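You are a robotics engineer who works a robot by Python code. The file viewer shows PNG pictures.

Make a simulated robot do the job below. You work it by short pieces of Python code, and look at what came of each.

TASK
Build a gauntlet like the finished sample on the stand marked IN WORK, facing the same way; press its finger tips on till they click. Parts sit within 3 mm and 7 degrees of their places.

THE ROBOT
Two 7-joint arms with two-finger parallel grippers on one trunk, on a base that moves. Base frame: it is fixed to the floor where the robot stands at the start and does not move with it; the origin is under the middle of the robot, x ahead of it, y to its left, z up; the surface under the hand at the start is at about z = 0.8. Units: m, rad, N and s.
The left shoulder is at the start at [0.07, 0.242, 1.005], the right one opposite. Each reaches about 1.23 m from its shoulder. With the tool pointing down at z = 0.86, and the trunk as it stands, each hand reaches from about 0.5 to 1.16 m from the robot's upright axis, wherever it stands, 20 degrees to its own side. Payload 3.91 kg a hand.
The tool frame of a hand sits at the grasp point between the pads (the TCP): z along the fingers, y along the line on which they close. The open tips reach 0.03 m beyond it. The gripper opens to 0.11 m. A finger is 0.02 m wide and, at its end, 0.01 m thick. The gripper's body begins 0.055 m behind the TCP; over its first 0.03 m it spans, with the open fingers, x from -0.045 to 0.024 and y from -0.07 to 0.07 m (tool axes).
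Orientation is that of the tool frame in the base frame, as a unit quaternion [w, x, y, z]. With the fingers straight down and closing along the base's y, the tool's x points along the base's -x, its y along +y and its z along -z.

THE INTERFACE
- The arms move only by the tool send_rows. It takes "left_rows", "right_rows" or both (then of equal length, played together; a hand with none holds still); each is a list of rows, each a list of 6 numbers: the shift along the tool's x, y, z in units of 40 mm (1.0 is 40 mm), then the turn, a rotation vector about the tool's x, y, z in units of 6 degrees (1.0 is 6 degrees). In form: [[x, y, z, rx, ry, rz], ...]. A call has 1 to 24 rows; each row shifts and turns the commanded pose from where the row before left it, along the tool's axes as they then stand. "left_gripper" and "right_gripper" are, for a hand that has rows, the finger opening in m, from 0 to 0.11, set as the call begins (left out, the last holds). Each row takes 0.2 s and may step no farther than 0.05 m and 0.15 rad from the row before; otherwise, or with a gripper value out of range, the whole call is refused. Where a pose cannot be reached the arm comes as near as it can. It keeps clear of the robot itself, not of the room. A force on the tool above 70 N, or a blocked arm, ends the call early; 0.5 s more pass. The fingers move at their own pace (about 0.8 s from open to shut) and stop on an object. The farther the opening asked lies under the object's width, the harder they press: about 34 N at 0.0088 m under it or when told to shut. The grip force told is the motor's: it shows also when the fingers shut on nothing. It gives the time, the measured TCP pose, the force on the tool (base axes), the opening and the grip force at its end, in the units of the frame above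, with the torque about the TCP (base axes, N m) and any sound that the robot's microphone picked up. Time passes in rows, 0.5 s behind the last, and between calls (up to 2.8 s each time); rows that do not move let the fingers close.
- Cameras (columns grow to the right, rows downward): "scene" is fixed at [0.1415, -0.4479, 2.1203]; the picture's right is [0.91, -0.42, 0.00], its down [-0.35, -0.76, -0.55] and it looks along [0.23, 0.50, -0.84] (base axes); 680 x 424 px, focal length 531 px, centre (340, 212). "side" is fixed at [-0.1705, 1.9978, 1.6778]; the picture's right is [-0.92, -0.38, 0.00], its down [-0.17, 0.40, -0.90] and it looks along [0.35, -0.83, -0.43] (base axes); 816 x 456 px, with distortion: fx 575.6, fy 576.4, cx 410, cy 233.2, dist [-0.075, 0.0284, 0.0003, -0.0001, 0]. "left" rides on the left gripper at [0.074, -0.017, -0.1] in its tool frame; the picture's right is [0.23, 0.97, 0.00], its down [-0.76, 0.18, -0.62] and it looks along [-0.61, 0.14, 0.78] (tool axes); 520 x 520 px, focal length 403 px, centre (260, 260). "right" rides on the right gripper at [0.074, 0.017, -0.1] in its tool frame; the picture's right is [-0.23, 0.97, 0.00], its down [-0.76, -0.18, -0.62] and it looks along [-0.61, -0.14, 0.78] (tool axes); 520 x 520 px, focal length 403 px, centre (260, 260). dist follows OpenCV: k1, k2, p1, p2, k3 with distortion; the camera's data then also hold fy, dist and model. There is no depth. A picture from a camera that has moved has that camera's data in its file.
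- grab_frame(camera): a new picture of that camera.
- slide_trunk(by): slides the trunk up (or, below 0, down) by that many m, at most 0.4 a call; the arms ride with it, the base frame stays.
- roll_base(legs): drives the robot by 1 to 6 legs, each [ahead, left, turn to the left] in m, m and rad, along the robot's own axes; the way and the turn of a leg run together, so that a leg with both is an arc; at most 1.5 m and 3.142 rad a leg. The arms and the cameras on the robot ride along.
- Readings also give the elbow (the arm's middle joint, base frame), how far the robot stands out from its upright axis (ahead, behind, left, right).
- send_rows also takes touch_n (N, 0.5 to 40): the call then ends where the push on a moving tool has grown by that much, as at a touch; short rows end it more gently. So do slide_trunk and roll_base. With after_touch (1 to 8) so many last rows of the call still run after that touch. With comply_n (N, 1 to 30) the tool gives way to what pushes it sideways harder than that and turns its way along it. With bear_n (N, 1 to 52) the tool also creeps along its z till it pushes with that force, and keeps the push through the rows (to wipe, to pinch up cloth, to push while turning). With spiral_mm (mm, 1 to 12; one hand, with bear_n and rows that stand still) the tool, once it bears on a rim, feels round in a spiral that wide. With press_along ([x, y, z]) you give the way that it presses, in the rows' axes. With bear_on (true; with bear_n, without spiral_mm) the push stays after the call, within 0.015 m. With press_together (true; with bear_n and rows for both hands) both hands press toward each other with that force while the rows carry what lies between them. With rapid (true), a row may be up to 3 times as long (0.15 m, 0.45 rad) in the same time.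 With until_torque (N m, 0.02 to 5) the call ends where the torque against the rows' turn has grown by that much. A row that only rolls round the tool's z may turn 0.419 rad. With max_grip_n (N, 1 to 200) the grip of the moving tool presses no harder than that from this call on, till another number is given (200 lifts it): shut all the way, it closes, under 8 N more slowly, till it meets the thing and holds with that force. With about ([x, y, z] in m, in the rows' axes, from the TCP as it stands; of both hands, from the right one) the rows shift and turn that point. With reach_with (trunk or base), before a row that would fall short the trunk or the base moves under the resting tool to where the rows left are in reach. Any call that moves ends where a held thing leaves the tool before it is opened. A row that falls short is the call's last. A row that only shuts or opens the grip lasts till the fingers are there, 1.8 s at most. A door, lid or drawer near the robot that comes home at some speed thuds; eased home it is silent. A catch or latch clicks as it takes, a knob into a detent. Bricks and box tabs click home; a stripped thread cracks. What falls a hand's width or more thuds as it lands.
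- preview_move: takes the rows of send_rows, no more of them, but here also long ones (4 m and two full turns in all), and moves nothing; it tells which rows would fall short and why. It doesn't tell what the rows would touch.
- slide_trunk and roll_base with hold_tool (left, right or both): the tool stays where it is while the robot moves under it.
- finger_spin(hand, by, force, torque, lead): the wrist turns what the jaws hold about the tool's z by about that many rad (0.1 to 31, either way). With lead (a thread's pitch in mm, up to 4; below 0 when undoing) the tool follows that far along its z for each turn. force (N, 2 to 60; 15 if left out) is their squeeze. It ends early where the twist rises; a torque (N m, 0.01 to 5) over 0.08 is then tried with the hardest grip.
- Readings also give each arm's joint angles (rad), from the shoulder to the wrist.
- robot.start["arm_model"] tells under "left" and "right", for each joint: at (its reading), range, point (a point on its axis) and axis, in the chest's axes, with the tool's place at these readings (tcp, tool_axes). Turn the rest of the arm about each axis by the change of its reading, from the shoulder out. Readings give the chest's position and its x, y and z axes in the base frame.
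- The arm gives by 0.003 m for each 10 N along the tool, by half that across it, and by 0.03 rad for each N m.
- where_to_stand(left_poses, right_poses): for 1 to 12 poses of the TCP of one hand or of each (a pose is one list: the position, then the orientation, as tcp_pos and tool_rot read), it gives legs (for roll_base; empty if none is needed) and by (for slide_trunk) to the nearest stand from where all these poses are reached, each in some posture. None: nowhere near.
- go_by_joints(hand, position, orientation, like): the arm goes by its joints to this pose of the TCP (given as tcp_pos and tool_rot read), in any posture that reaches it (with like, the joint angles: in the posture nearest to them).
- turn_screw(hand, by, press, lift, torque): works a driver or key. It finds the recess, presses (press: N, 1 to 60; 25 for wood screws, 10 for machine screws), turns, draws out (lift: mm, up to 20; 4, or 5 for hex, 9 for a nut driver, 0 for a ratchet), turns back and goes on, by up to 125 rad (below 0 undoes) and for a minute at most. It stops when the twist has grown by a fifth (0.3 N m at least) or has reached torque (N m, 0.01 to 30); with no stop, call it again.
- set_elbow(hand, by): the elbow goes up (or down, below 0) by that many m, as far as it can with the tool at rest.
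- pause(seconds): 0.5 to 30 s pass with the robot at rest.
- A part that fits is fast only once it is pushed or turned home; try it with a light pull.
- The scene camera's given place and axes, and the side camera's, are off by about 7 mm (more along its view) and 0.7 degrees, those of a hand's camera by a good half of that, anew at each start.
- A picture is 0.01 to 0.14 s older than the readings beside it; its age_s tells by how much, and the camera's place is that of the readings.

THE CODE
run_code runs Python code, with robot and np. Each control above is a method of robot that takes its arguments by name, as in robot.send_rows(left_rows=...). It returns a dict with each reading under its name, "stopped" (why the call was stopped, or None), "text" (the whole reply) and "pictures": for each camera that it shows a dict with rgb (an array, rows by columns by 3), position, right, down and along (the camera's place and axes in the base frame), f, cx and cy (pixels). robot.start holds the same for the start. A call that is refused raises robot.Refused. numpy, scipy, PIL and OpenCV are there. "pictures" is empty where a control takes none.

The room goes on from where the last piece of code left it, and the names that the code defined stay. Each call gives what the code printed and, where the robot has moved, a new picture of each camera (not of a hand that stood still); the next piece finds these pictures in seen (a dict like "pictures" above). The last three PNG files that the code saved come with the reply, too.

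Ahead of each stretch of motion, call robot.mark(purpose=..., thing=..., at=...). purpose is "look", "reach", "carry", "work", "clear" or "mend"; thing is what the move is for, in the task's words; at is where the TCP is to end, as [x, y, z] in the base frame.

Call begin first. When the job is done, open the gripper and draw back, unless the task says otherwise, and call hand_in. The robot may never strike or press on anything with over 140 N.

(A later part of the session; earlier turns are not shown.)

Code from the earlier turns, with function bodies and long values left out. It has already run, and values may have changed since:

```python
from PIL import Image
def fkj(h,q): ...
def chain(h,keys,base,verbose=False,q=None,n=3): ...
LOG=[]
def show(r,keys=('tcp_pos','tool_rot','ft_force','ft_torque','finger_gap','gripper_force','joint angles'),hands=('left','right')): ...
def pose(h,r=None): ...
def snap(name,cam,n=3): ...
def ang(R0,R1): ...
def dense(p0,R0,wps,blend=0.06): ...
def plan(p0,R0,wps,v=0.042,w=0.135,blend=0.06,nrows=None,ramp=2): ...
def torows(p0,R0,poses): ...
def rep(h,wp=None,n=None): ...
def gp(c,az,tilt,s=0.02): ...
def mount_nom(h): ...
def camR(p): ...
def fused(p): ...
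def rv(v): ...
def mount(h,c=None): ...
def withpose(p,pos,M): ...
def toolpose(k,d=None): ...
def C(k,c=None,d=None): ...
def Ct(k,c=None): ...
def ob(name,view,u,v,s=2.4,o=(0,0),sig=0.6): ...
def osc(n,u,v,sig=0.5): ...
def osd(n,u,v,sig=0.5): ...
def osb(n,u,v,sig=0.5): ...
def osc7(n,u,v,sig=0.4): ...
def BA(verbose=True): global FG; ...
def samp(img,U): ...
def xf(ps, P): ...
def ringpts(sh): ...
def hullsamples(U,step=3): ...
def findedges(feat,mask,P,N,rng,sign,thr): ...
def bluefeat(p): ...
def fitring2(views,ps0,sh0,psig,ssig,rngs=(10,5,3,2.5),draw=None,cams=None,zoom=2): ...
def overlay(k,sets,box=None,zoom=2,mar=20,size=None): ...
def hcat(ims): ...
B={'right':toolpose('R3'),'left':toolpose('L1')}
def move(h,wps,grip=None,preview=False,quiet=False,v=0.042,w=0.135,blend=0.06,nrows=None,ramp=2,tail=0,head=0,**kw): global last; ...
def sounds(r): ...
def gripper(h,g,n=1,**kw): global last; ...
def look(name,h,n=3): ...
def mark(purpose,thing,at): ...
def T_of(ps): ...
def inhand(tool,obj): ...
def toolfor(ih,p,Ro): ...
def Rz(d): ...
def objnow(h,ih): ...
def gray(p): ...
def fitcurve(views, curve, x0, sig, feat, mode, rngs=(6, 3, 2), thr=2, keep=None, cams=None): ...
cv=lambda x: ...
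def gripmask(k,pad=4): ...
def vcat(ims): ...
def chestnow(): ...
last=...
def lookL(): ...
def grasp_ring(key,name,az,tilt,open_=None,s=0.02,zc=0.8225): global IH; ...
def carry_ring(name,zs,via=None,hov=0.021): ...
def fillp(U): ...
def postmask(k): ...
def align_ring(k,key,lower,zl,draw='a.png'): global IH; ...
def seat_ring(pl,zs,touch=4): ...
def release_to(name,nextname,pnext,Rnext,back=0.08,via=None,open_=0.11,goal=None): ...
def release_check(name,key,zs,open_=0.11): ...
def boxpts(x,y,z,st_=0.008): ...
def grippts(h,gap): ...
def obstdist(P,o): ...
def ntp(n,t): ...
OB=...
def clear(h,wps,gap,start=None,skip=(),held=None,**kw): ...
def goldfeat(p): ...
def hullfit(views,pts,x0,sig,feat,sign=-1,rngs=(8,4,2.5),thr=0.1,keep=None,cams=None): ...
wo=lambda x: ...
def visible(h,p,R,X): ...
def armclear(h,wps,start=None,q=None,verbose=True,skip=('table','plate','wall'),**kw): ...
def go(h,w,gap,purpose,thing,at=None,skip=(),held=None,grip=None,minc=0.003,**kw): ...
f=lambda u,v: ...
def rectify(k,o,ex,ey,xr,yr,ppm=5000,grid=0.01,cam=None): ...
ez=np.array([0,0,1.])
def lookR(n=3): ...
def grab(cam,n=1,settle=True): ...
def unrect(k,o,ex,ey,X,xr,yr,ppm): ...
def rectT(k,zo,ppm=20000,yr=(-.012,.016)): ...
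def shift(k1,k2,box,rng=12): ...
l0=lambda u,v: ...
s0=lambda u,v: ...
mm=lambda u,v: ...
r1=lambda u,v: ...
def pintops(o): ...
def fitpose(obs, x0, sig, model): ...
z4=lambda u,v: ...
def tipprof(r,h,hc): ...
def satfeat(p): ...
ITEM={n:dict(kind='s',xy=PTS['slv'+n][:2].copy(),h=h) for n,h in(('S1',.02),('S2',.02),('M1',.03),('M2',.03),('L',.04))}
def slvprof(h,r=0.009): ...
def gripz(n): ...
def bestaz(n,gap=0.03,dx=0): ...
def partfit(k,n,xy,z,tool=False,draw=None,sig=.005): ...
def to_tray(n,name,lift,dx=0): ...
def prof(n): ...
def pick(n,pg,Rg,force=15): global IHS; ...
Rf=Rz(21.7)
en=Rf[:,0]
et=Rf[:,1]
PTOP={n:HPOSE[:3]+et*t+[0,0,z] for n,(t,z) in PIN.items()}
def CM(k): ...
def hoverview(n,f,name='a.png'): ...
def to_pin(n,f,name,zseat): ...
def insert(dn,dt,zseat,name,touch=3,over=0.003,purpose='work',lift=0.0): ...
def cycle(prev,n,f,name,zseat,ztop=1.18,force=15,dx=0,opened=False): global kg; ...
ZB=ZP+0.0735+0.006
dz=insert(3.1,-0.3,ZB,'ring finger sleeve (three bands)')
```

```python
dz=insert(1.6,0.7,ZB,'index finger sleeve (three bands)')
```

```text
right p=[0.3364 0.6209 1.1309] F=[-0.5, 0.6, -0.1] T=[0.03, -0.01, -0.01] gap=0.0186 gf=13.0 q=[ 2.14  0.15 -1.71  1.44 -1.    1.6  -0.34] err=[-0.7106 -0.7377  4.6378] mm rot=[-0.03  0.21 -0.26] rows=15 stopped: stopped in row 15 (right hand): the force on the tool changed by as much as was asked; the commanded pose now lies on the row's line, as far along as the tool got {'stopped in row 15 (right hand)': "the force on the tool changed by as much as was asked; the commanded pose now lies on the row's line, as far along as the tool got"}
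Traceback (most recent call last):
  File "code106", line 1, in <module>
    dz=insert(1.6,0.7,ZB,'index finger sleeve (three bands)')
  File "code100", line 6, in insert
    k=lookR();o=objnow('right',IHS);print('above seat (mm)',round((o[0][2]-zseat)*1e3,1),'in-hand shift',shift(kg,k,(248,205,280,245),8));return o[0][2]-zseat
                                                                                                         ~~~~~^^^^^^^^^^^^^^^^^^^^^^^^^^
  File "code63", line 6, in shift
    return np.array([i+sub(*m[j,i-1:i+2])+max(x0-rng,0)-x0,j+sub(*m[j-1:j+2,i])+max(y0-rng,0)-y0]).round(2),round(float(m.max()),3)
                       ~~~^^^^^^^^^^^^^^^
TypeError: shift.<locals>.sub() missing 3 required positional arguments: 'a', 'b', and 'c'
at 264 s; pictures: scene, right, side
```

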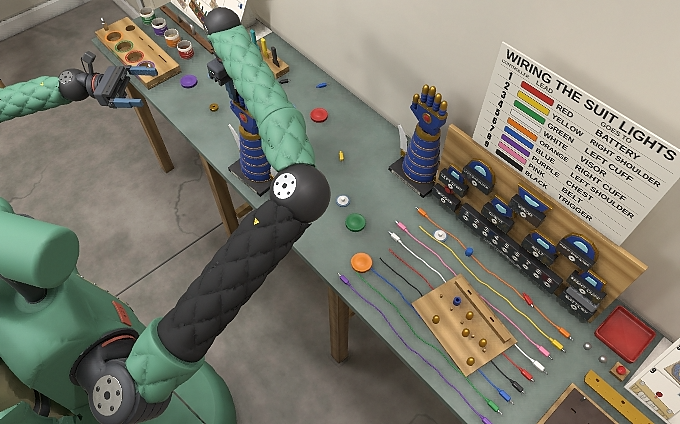

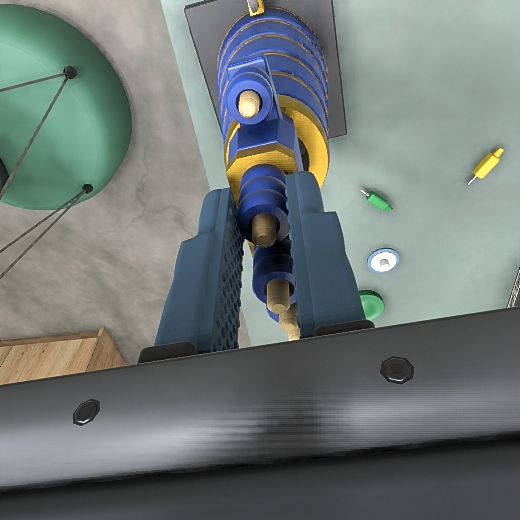

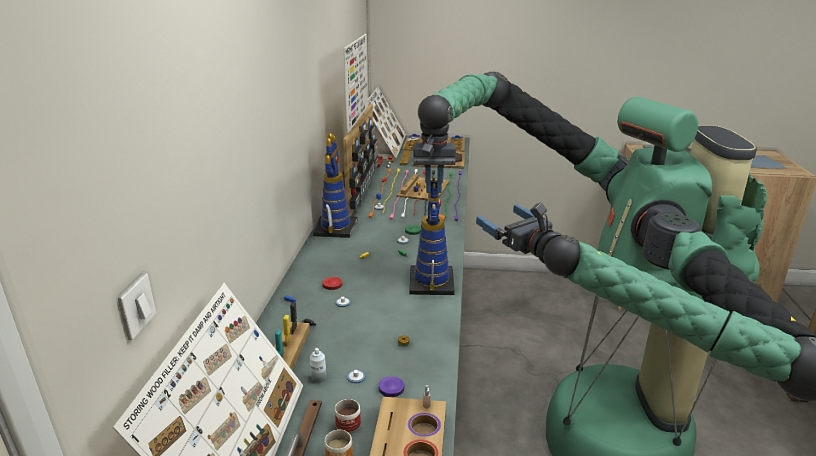

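```python
_shift=shift
def shift(*a,**k):
    try: return _shift(*a,**k)
    except Exception as e: return None
o=objnow('right',IHS);print('above seat',(o[0][2]-ZB)*1e3,((o[0]-PTOP['index'])@Rf*1e3).round(1))
OB['slvIndex']=('cyl',*PTOP['index'][:2],.0097,ZB+.03)
k,km,o=cycle('index finger sleeve (three bands)','S2','little','little finger sleeve (two bands)',ZB)
```

```text
above seat 1.7772486845164526 [  0.1  -1.4 -39.7]
right p=[0.3366 0.6212 1.1309] F=[0.8, 0.7, -0.1] T=[0.02, 0.0, -0.01] gap=0.0322 gf=0.1 q=[ 2.14  0.15 -1.71  1.43 -1.    1.6  -0.34] err=[-0.7976  0.3493 -0.1389] mm rot=[ 0.01  0.02 -0.02] rows=None stopped: None {'left_mean force': [-0.19, 0.05, 0.28], 'right_mean force': [-0.06, 0.53, -0.31]}
az 40 clearance 8.8
clearance: [(('finger', 'slvIndex'), 7, 0.0), (('finger', 'slvMid'), 11, 0.0), (('finger', 'pins'), 13, 0.0), (('finger', 'hand'), 22, 0.0), (('finger', 'slvRing'), 28, 0.0), (('finger', 'iB'), 30, 0.99)]
arm: [(('fore', 'board'), 129, 0.94), (('fore', 'pins'), 143, 0.0), (('fore', 'slvMid'), 157, 0.0)] joint margin (np.float64(0.34), 6, 0.78) err 0.0 q [ 1.83  1.14 -1.78  1.53 -1.47  1.6   0.03] elbow [ 0.27 -0.36  1.06]
right p=[ 0.6691 -0.0553  0.8884] F=[0.9, -0.5, -0.5] T=[-0.02, 0.02, -0.02] gap=0.0322 gf=0.0 q=[ 2.07  1.11 -2.11  1.55 -1.35  1.48  0.02] err=[ 1.8777  1.2457 -1.6   ] mm rot=[ 0.25 -0.03  0.13] rows=24 stopped: None {}
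n [55] med 0.25
seen at [ 0.6663 -0.056   0.8075] [-0.8767  0.5194]
right p=[ 0.665  -0.0548  0.8495] F=[0.5, 0.0, -1.3] T=[-0.01, -0.03, 0.04] gap=0.0322 gf=0.1 q=[ 2.04  1.12 -2.14  1.56 -1.37  1.42  0.03] err=[-1.3456  1.2263  1.5   ] mm rot=[ 0.25 -0.03  0.13] rows=7 stopped: None {}
right p=[ 0.666  -0.0555  0.8489] F=[-0.2, 0.3, 0.1] T=[-0.01, 0.04, 0.03] gap=0.0182 gf=13.2 q=[ 2.04  1.11 -2.14  1.56 -1.37  1.43  0.02] err=[-0.3456  0.5263  0.9   ] mm rot=[-0.04  0.11  0.13] rows=None stopped: None {'left_mean force': [-0.16, 0.36, -0.14], 'right_mean force': [0.04, 0.12, 0.07]}
n [24] med 0.01
in hand [-0.3389  0.2746 41.6747] tool tilt [-0.13  0.01]
clearance: [(('held', 'pins'), -2, 0.99), (('held', 'peg0'), 11, 0.0), (('finger', 'pins'), 11, 0.99), (('finger', 'peg0'), 12, 0.0), (('finger', 'rackT'), 14, 0.0), (('held', 'slvRing'), 20, 0.99)]
arm: [(('fore', 'board'), 130, 0.0), (('fore', 'iB'), 173, 0.0), (('fore', 'iA'), 173, 0.0)] joint margin (np.float64(0.29), 6, 0.35) err 0.0 q [ 2.2   0.22 -1.75  1.44 -0.96  1.63 -0.42] elbow [0.31 0.07 1.31]
right p=[0.3624 0.5605 1.1714] F=[0.3, 0.1, 0.3] T=[-0.02, 0.0, 0.0] gap=0.0182 gf=12.4 q=[ 2.2   0.25 -1.72  1.48 -0.98  1.64 -0.39] err=[ 1.3875  0.1581 -2.274 ] mm rot=[-0.1  -0.18 -0.1 ] rows=23 stopped: None {}
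right p=[0.3614 0.5605 1.1567] F=[-0.8, 0.8, -0.3] T=[-0.02, 0.0, 0.01] gap=0.0182 gf=13.5 q=[ 2.18  0.25 -1.73  1.5  -1.    1.62 -0.39] err=[ 0.3875  0.1581 -2.974 ] mm rot=[-0.1  -0.18 -0.1 ] rows=5 stopped: None {}
part-pin by readings (n,t,z) [ 1.1 -0.2  0.6] in-hand shift (array([0.03, 0.27]), 0.737)
lv [-0.866 -0.5    0.   ]
at 281 s; pictures: scene, right, side, b.png, a.png
```

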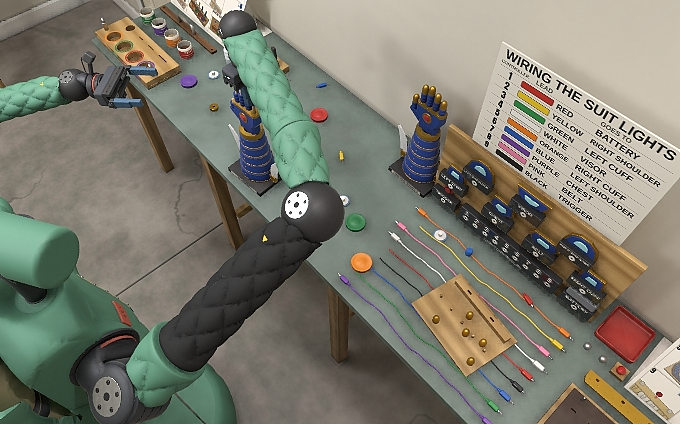

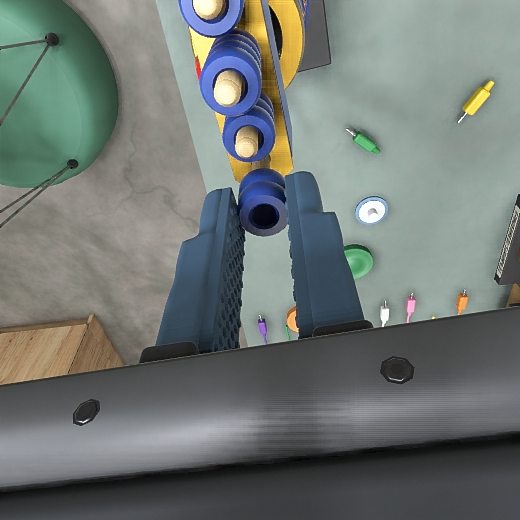

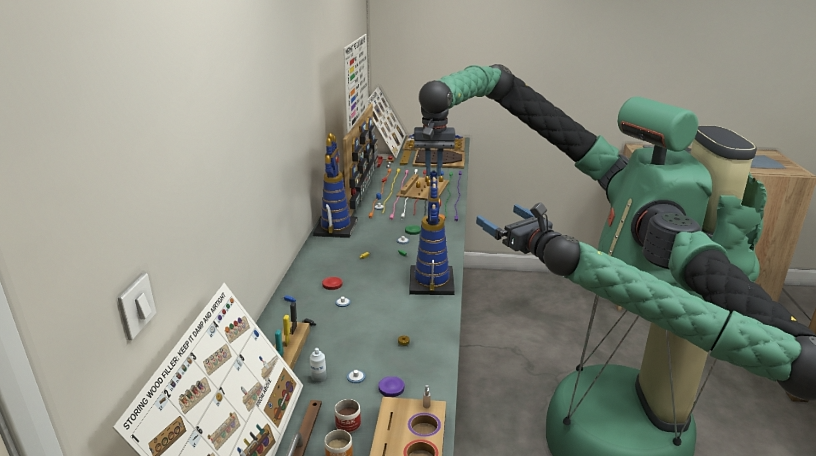

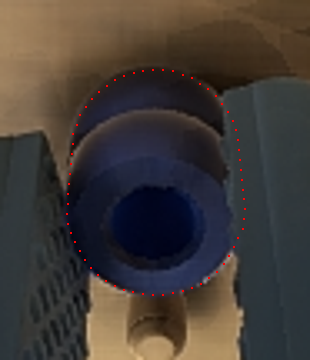

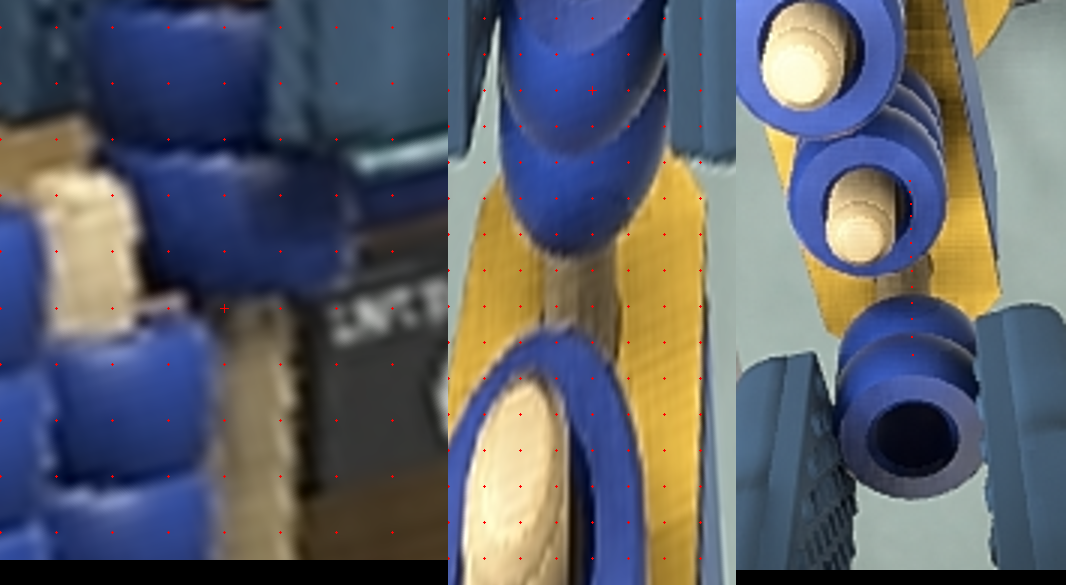

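```python
dz=insert(-0.7,-0.7,ZB,'little finger sleeve (two bands)')
o=objnow('right',IHS);print(((o[0]-PTOP['little'])@Rf*1e3).round(1))
snap('Mx','left',4)
cM=CM('Mx');P=PTOP['middle'];dv=np.r_[(P-cM['position'])[:2],0];dv/=np.linalg.norm(dv);lv=np.cross(dv,ez)
rectify('Mx',P,lv,ez,(-.06,.06),(-.1,.03),6000,0.01,cam=cM).save('a.png')
```

```text
right p=[0.3621 0.5593 1.1262] F=[0.4, 1.2, 2.2] T=[0.04, -0.04, -0.02] gap=0.0179 gf=12.7 q=[ 2.16  0.26 -1.75  1.53 -1.    1.58 -0.37] err=[ 0.4224 -0.3466  5.026 ] mm rot=[ 0.19  0.05 -0.1 ] rows=12 stopped: stopped in row 12 (right hand): the force on the tool changed by as much as was asked; the commanded pose now lies on the row's line, as far along as the tool got {'stopped in row 12 (right hand)': "the force on the tool changed by as much as was asked; the commanded pose now lies on the row's line, as far along as the tool got"}
above seat (mm) 2.1 in-hand shift None
[  0.7  -1.1 -29.4]
at 283 s; pictures: scene, right, side, a.png
```

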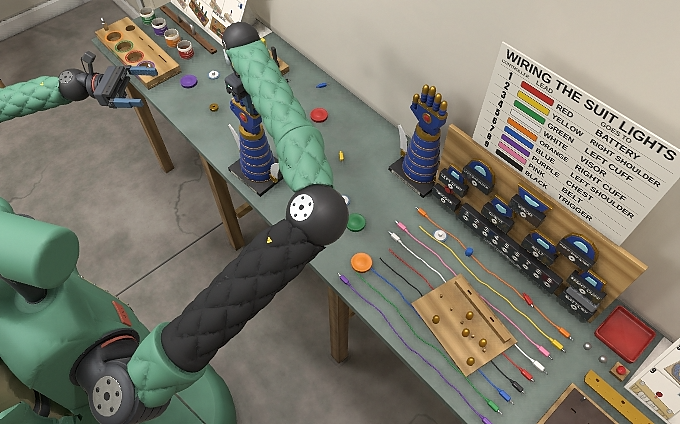

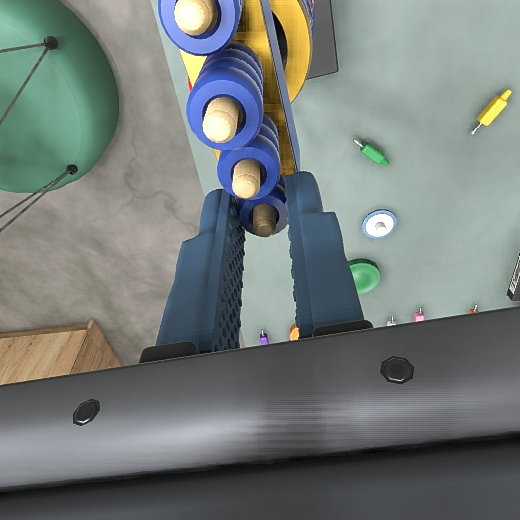

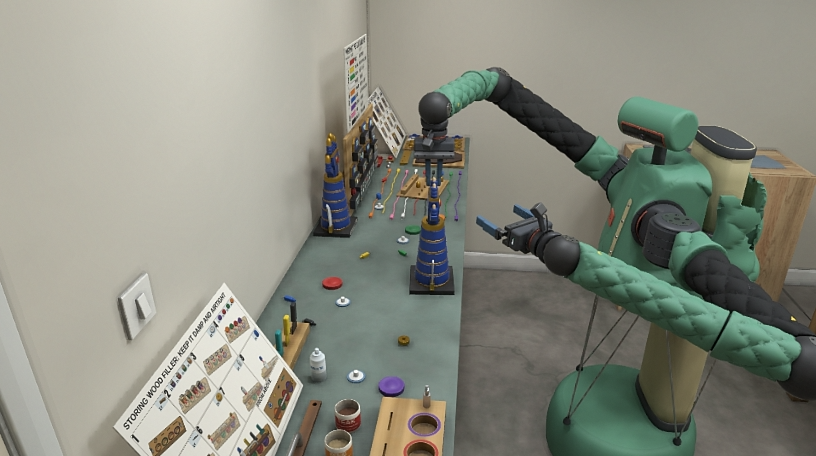

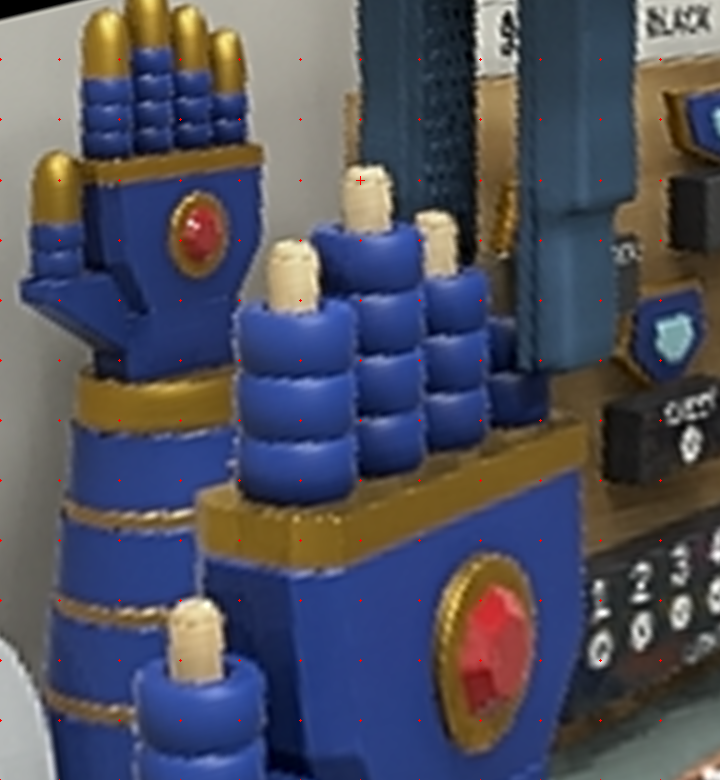

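```python
OB['slvLittle']=('cyl',*PTOP['little'][:2],.0097,ZB+.02)
print([k for k in OB if k[0]=='i'])
mark('clear','little finger sleeve (two bands)',np.r_[B['right'][0][:2],1.18]);gripper('right',0.032)
pg,Rg=to_tray('A','thumb tip',max(0.03,1.18-B['right'][0][2]),dx=0.003)
print(pg)
```

```text
['iA', 'iB', 'iC', 'iD', 'iE']
right p=[0.3624 0.5595 1.126 ] F=[1.2, -0.5, -0.2] T=[0.0, 0.01, 0.01] gap=0.0319 gf=0.0 q=[ 2.16  0.26 -1.75  1.53 -1.    1.58 -0.37] err=[ 0.2835  0.0373 -0.2622] mm rot=[-0.11 -0.05  0.  ] rows=None stopped: None {'left_mean force': [-0.05, 0.4, -0.25], 'right_mean force': [-0.14, 0.05, 0.4]}
az 100 clearance 25.1
clearance: [(('finger', 'slvLittle'), 7, 0.0), (('finger', 'slvRing'), 11, 0.0), (('finger', 'pins'), 13, 0.0), (('finger', 'hand'), 18, 0.0), (('finger', 'iA'), 24, 0.99), (('finger', 'slvMid'), 29, 0.0)]
arm: [(('fore', 'pins'), 144, 0.0), (('fore', 'slvMid'), 160, 0.0), (('fore', 'slvRing'), 167, 0.0)] joint margin (np.float64(0.31), 6, 0.73) err 0.0 q [ 1.83  1.27 -1.75  1.74 -1.48  1.62 -0.93] elbow [ 0.22 -0.41  1.05]
right p=[ 0.5923 -0.0737  0.8875] F=[0.4, -0.1, -0.3] T=[0.01, 0.01, 0.0] gap=0.0319 gf=0.1 q=[ 2.05  1.26 -2.01  1.76 -1.44  1.56 -0.93] err=[ 0.9318 -0.1744  2.5   ] mm rot=[-0.25  0.06 -0.02] rows=22 stopped: None {}
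n [60] med 0.25
seen at [ 0.5911 -0.0752  0.8075] [-0.7722  1.2756]
[ 0.5906 -0.0723  0.843 ]
at 290 s; pictures: scene, right, side, a.png
```

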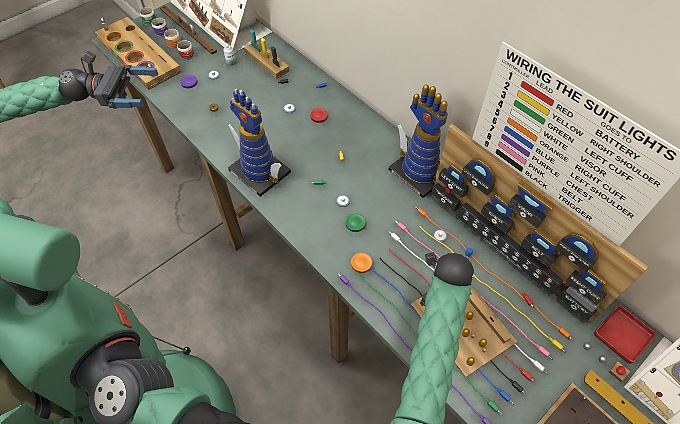

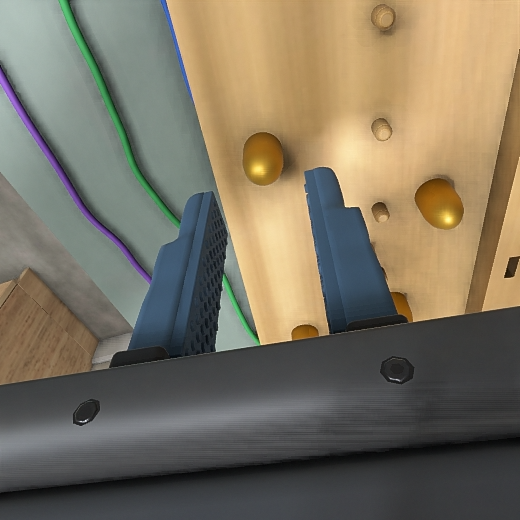

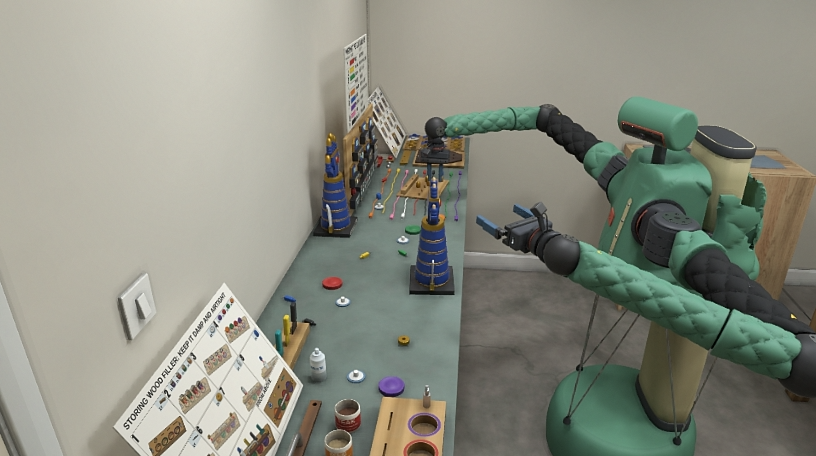

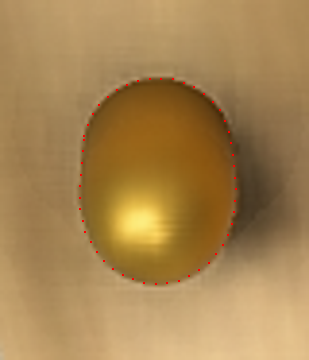

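```python
kg=pick('A',pg-[0,0,0.001],Rg,30)
print(IHS)
```

```text
right p=[ 0.5902 -0.0717  0.8421] F=[-0.7, 0.0, 0.0] T=[0.01, -0.03, 0.02] gap=0.0319 gf=0.1 q=[ 2.    1.26 -2.04  1.77 -1.46  1.48 -0.92] err=[-0.396   0.5501  0.1   ] mm rot=[ 0.25 -0.06  0.14] rows=7 stopped: None {}
right p=[ 0.5905 -0.0713  0.8425] F=[0.1, -0.3, 0.8] T=[0.0, 0.02, 0.01] gap=0.017 gf=29.1 q=[ 2.    1.26 -2.04  1.77 -1.46  1.49 -0.92] err=[-0.096   0.9501  0.5   ] mm rot=[ 0.09 -0.07 -0.02] rows=None stopped: None {'left_mean force': [0.14, -0.02, -0.03], 'right_mean force': [0.09, -0.21, 0.46]}
n [28] med 0.24
in hand [-3.5339 -0.0612 35.1371] tool tilt [0.03 0.05]
(array([-0.0035, -0.    ,  0.0351]), array([[ 0.    ,  1.    ,  0.0008],
       [ 1.    , -0.    ,  0.0008],
       [ 0.0008,  0.0008, -1.    ]]))
at 292 s; pictures: scene, right, side, b.png
```

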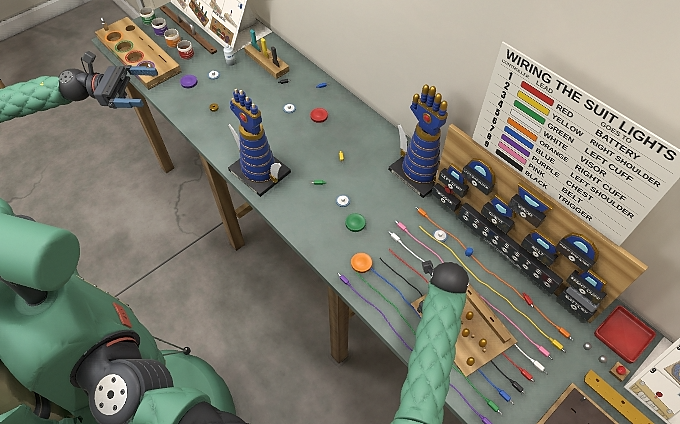

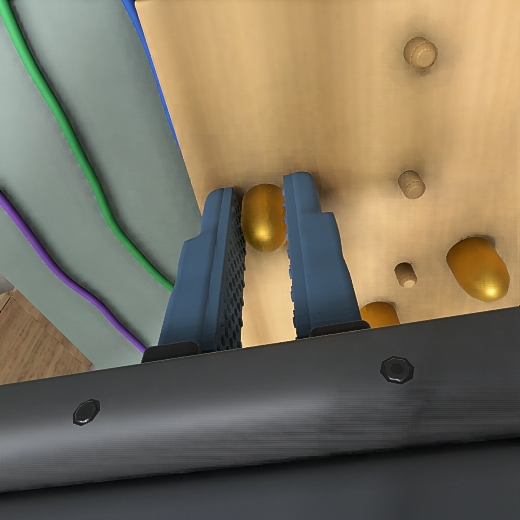

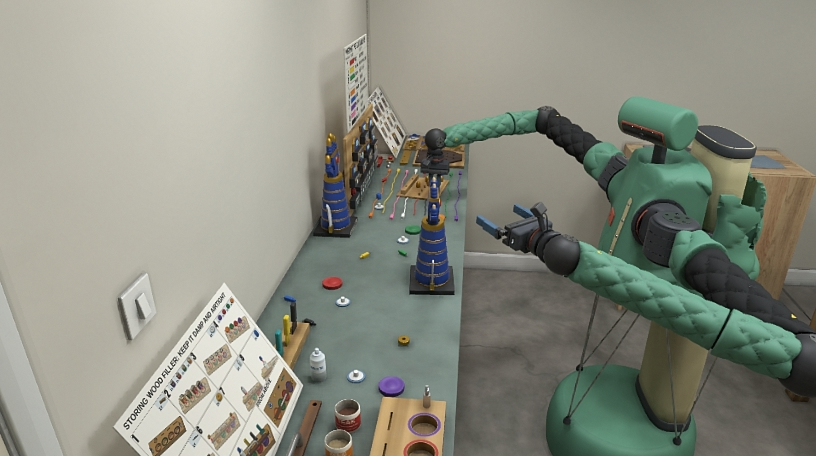

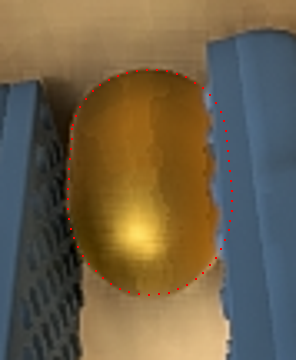

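```python
P=PTOP['thumb'];o=objnow('right',IHS);hp_=prof('A')@IHS[1].T+IHS[0]
zc=1.165;far=P-et*0.13;far[2]=zc
w=[(*toolfor(IHS,o[0]+[0,0,0.06],o[1]),0.03),(*toolfor(IHS,far,Rf),0.1),(*toolfor(IHS,[P[0],P[1],zc],Rf),0.015),toolfor(IHS,P+[0,0,0.018],Rf)]
clear('right',w,0.018,skip=('table','iA'),held=hp_)
clear('right',[toolfor(IHS,[P[0],P[1],1.060],Rf)],0.018,start=w[-1],skip=('table','iA','thumb','thumbS'),held=hp_)
print({f:(PTOP[f].round(4),((PTOP[f]-PTOP['middle'])@Rf*1e3).round(1)) for f in PTOP});print(OB['hand'],OB['thumb'])
```

```text
clearance: [(('held', 'slvIndex'), 7, 0.96), (('held', 'hand'), 9, 0.99), (('finger', 'slvIndex'), 12, 0.99), (('held', 'pins'), 13, 0.94), (('finger', 'hand'), 15, 0.99), (('finger', 'pins'), 16, 0.99)]
clearance: [(('held', 'hand'), 4, 0.33), (('finger', 'hand'), 7, 0.83), (('held', 'slvIndex'), 7, 0.0), (('finger', 'slvIndex'), 12, 0.83), (('held', 'pins'), 13, 0.0), (('finger', 'pins'), 16, 0.67)]
{'index': (array([0.3367, 0.6213, 1.124 ]), array([  0.,  22., -10.])), 'middle': (array([0.3448, 0.6008, 1.134 ]), array([0., 0., 0.])), 'ring': (array([0.353 , 0.5804, 1.124 ]), array([  0., -22., -10.])), 'little': (array([0.3611, 0.5599, 1.114 ]), array([  0., -44., -20.])), 'thumb': (array([0.3271, 0.6454, 1.0725]), array([ -0. ,  48. , -61.5]))}
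('box', np.float64(0.3494), np.float64(0.5907), 21.9, 0.014, 0.046, 1.0819999999999999) ('cyl', np.float64(0.32739372082802726), np.float64(0.6454423389800362), 0.004, 1.073)
at 292 s; pictures: none, as the robot has not moved
```

```python
k,km,o=to_pin('A','thumb','thumb tip',1.0625)
```

```text
clearance: [(('held', 'slvIndex'), 7, 0.96), (('held', 'hand'), 9, 0.99), (('finger', 'slvIndex'), 12, 0.99), (('held', 'pins'), 13, 0.94), (('finger', 'hand'), 15, 0.99), (('finger', 'pins'), 16, 0.99)]
arm: [(('fore', 'pins'), 131, 0.97), (('fore', 'slvMid'), 142, 0.97), (('fore', 'slvRing'), 151, 0.97)] joint margin (np.float64(0.31), 6, 0.29) err 0.0 q [ 2.14  0.07 -1.75  1.36 -0.99  1.58 -0.36] elbow [0.3  0.15 1.29]
right p=[0.3251 0.6486 1.1247] F=[-0.1, 0.4, 1.2] T=[-0.01, -0.06, -0.01] gap=0.017 gf=29.4 q=[ 2.15  0.1  -1.73  1.4  -1.    1.57 -0.33] err=[-0.6637 -0.067  -0.9399] mm rot=[-0.09 -0.23 -0.26] rows=25 stopped: None {}
right p=[0.3263 0.6474 1.1112] F=[-0.1, -0.3, 0.8] T=[0.0, 0.02, 0.02] gap=0.017 gf=29.3 q=[ 2.13  0.1  -1.74  1.42 -1.01  1.56 -0.33] err=[ 0.5363 -1.267  -0.4399] mm rot=[-0.09 -0.23 -0.26] rows=5 stopped: None {}
part-pin by readings (n,t,z) [ 0.3 -1.8  3.2] in-hand shift None
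lv [-0.793 -0.61   0.   ]
at 300 s; pictures: scene, right, side, a.png
```

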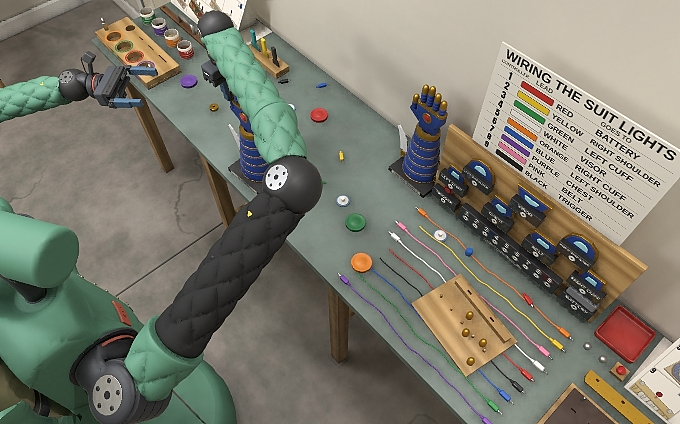

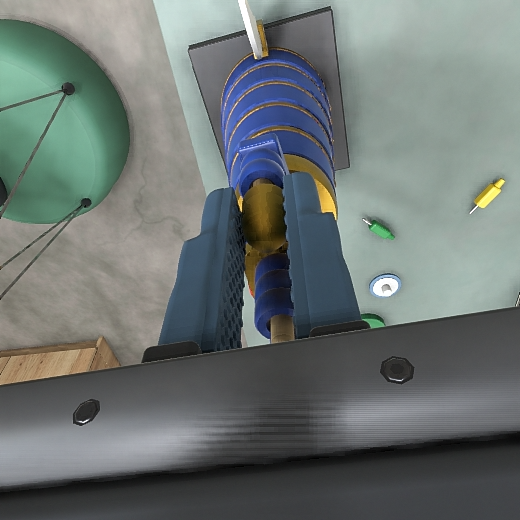

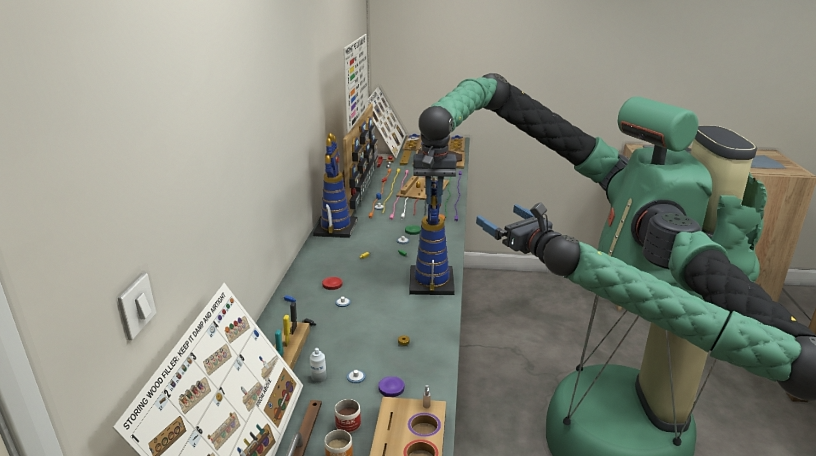

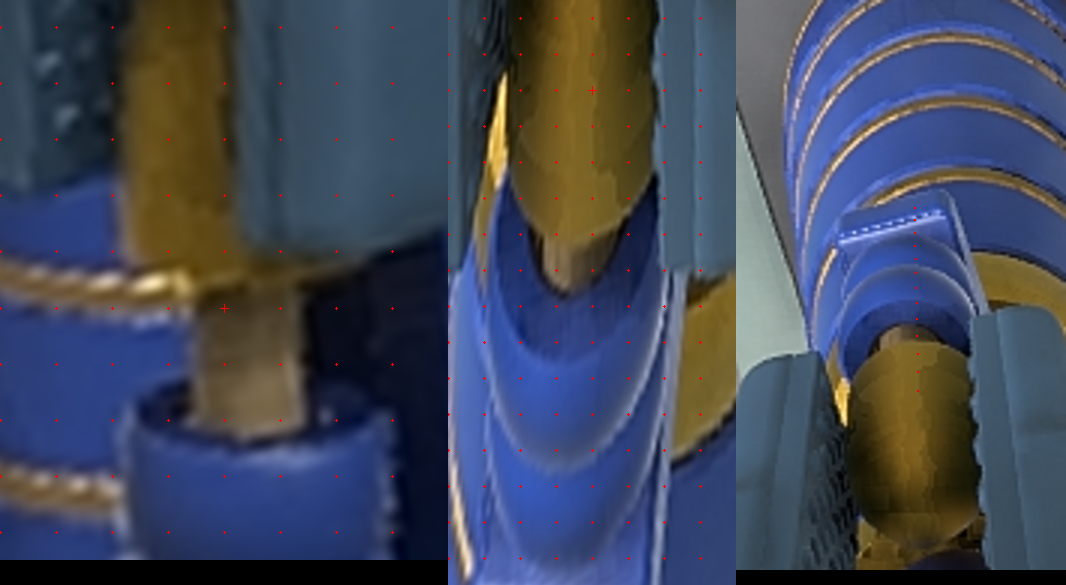

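```python
def gam(im,g=0.6): return Image.fromarray((255*(np.asarray(im.convert('RGB'))/255.)**g).astype(np.uint8))
cM=CM(km);P=PTOP['thumb'];dv=np.r_[(P-cM['position'])[:2],0];dv/=np.linalg.norm(dv);lv=np.cross(dv,ez)
a=rectify(km,P,lv,ez,(-.014,.016),(-.016,.016),20000,0.002,cam=cM)
b=rectify(k,o[0],en,ez,(-.014,.014),(-.04,.0),16000,0.002)
hcat([gam(a),gam(b)]).save('a.png')
```

```text
at 300 s; pictures: a.png
```

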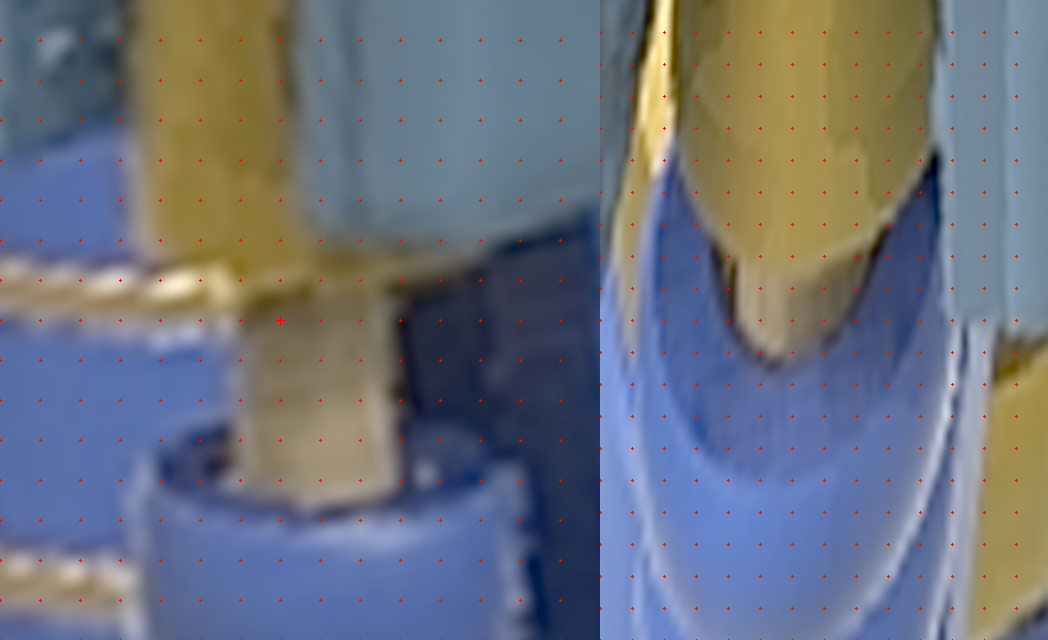

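```python
print(OB['plate'])
dz=insert(-1.15,1.2,1.0625,'thumb tip',touch=3,over=0.002)
print(last['text'])
snap('Mx','left',4)
a=rectify('Mx',P,lv,ez,(-.02,.02),(-.036,.016),14000,0.002,cam=CM('Mx'));gam(a).save('a.png')
```

```text
('box', np.float64(0.3495), np.float64(0.5913), 21.9, 0.065, 0.075, 0.816)
right p=[0.3259 0.6467 1.1048] F=[-0.5, -0.1, -1.0] T=[0.01, 0.02, 0.0] gap=0.017 gf=29.5 q=[ 2.13  0.1  -1.74  1.43 -1.01  1.55 -0.33] err=[ 0.7354 -1.0962  9.1601] mm rot=[0.33 0.18 0.16] rows=7 stopped: stopped in row 5 (right hand): the force on the tool changed by as much as was asked; the commanded pose now lies on the row's line, as far along as the tool got {'stopped in row 5 (right hand)': "the force on the tool changed by as much as was asked; the commanded pose now lies on the row's line, as far along as the tool got"}
above seat (mm) 7.1 in-hand shift None
clock: 301.4
left_tcp_pos: [0.1059, 0.7508, 1.1166]
left_tool_rot: [0.211, 0.648, -0.19, 0.707]
left_ft_force: [-0.7, -0.2, -0.8]
left_ft_torque: [0.03, -0.04, 0.01]
left_finger_gap: 0.1097
left_gripper_force: 0.0
left_joint angles: [1.611, 1.763, -1.361, 2.356, -0.087, 0.325, -1.272]
left_elbow: [-0.54, 0.9364, 1.0134]
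right_tcp_pos: [0.3259, 0.6467, 1.1048]
right_tool_rot: [-0.003, 0.56, 0.828, 0.002]
right_ft_force: [-0.5, -0.1, -1.0]
right_ft_torque: [0.01, 0.02, 0.0]
right_finger_gap: 0.017
right_gripper_force: 29.5
right_joint angles: [2.128, 0.105, -1.735, 1.429, -1.014, 1.55, -0.328]
right_elbow: [0.3159, 0.1371, 1.2863]
right joints allow a turn about the tool's z of: [3.84, -2.793]
trunk travel left (down, up): [-0.451, 0.489]
robot x, y, heading: [-0.2746, 0.2008, 0.343]
stands out: [0.775, 0.27, 0.87, 0.337]
chest position: [-0.272, 0.2087, 1.0046]
chest axes: [[0.9398, 0.3417, -0.007], [-0.3418, 0.9398, -0.0049], [0.0049, 0.0071, 1.0]]
stopped in row 5 (right hand): the force on the tool changed by as much as was asked; the commanded pose now lies on the row's line, as far along as the tool got
at 301 s; pictures: scene, right, side, a.png
```

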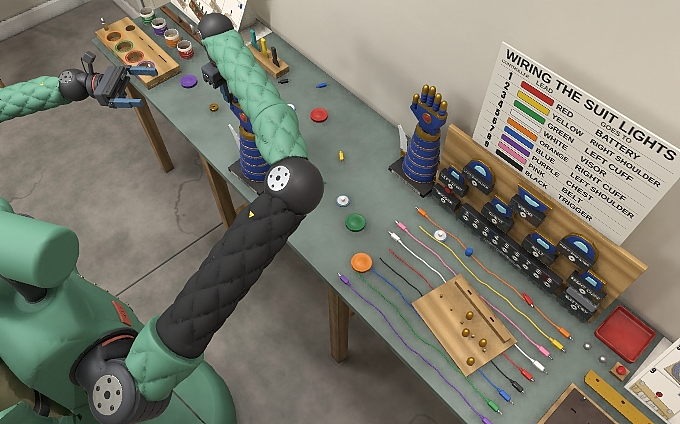

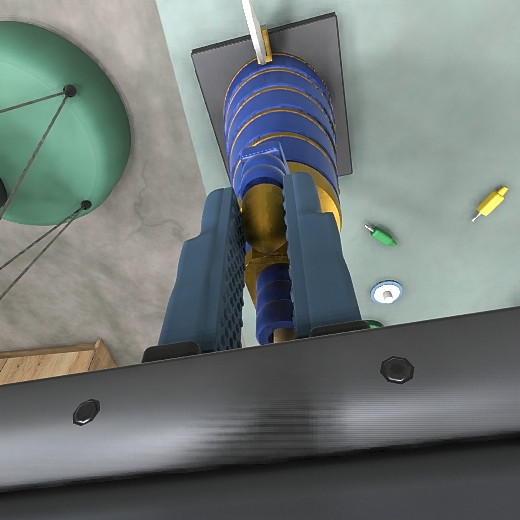

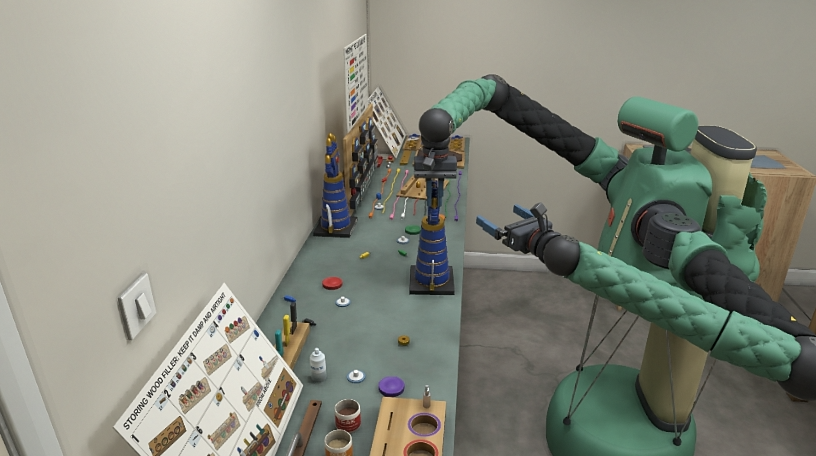

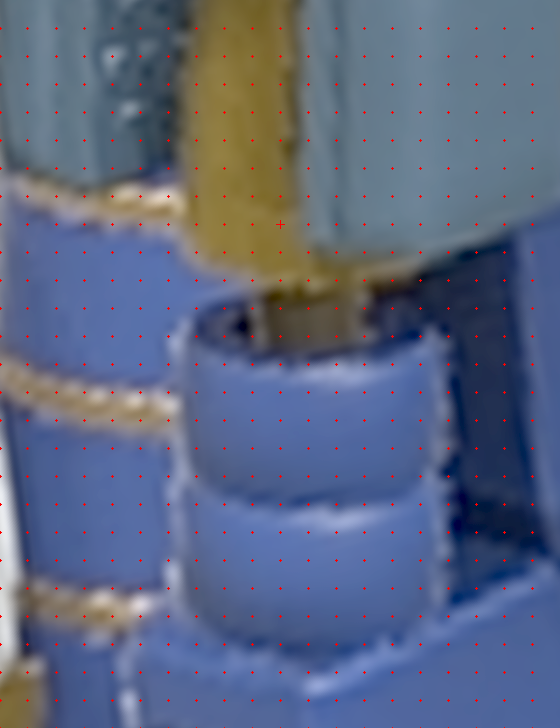

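```python
def press(name,N,n=6):
    global last
    o=objnow('right',IHS)
    mark('work',name,B['right'][0]-[0,0,0.005])
    last=robot.send_rows(right_rows=[[0.]*6]*n,bear_n=N);LOG.append({k:v for k,v in last.items() if k!='pictures'})
    B['right']=pose('right');rep('right');print([l for l in last['text'].split('\n') if not l.startswith(('left','right_','chest','trunk','robot','stands','right joints'))])
    print('moved mm',((objnow('right',IHS)[0]-o[0])@Rf*1e3).round(1))
def mview(f,name='a.png',vr=(-.036,.016)):
    P=PTOP[f];snap('Mx','left',4);cM=CM('Mx');dv=np.r_[(P-cM['position'])[:2],0];dv/=np.linalg.norm(dv);lv=np.cross(dv,ez)
    a=gam(rectify('Mx',P,lv,ez,(-.02,.02),vr,14000,0.002,cam=cM));a.save(name);return a
press('thumb tip',15)
mview('thumb')
```

```text
right p=[0.3241 0.6494 1.0992] F=[-0.8, 3.7, 14.6] T=[-0.02, -0.02, 0.01] gap=0.017 gf=29.5 q=[ 2.12  0.1  -1.74  1.44 -1.02  1.54 -0.32] stopped: None {'left_mean force': [-0.04, 0.23, -0.18], 'right_mean force': [-0.85, 2.68, 7.99], 'heard': 'snap'}
['clock: 302.7', 'heard: snap']
moved mm [-0.7  2.6 -5.6]
at 303 s; pictures: scene, right, side, a.png
```

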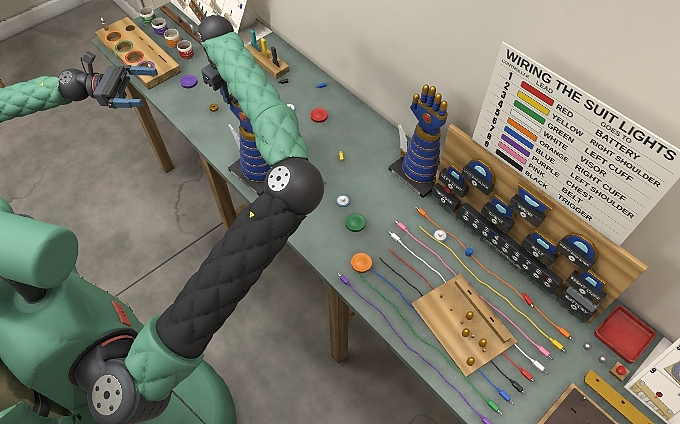

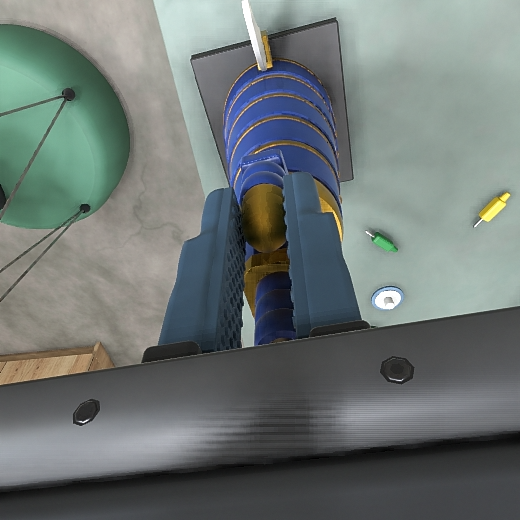

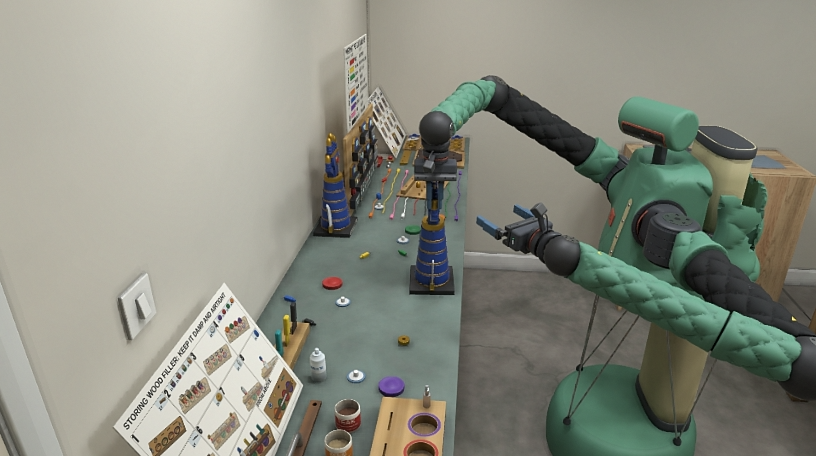

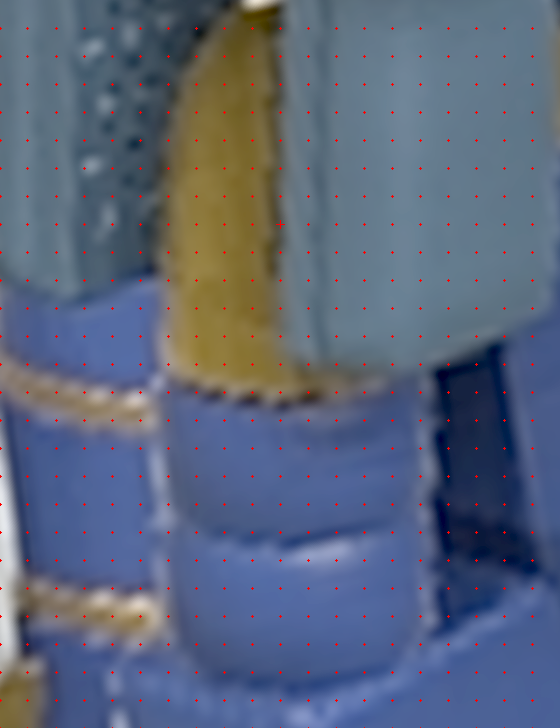

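```python
mark('clear','thumb tip',np.r_[B['right'][0][:2],1.19])
last=robot.send_rows(right_rows=[[-0.001/0.04,0,-0.0025/0.04,0,0,0]]);B['right']=pose('right');rep('right')
mview('thumb')
```

```text
right p=[0.3242 0.6488 1.0986] F=[-0.4, 4.5, 9.5] T=[0.09, -0.03, 0.03] gap=0.017 gf=29.7 q=[ 2.12  0.11 -1.74  1.44 -1.02  1.54 -0.32] stopped: None {}
at 303 s; pictures: scene, side, a.png
```

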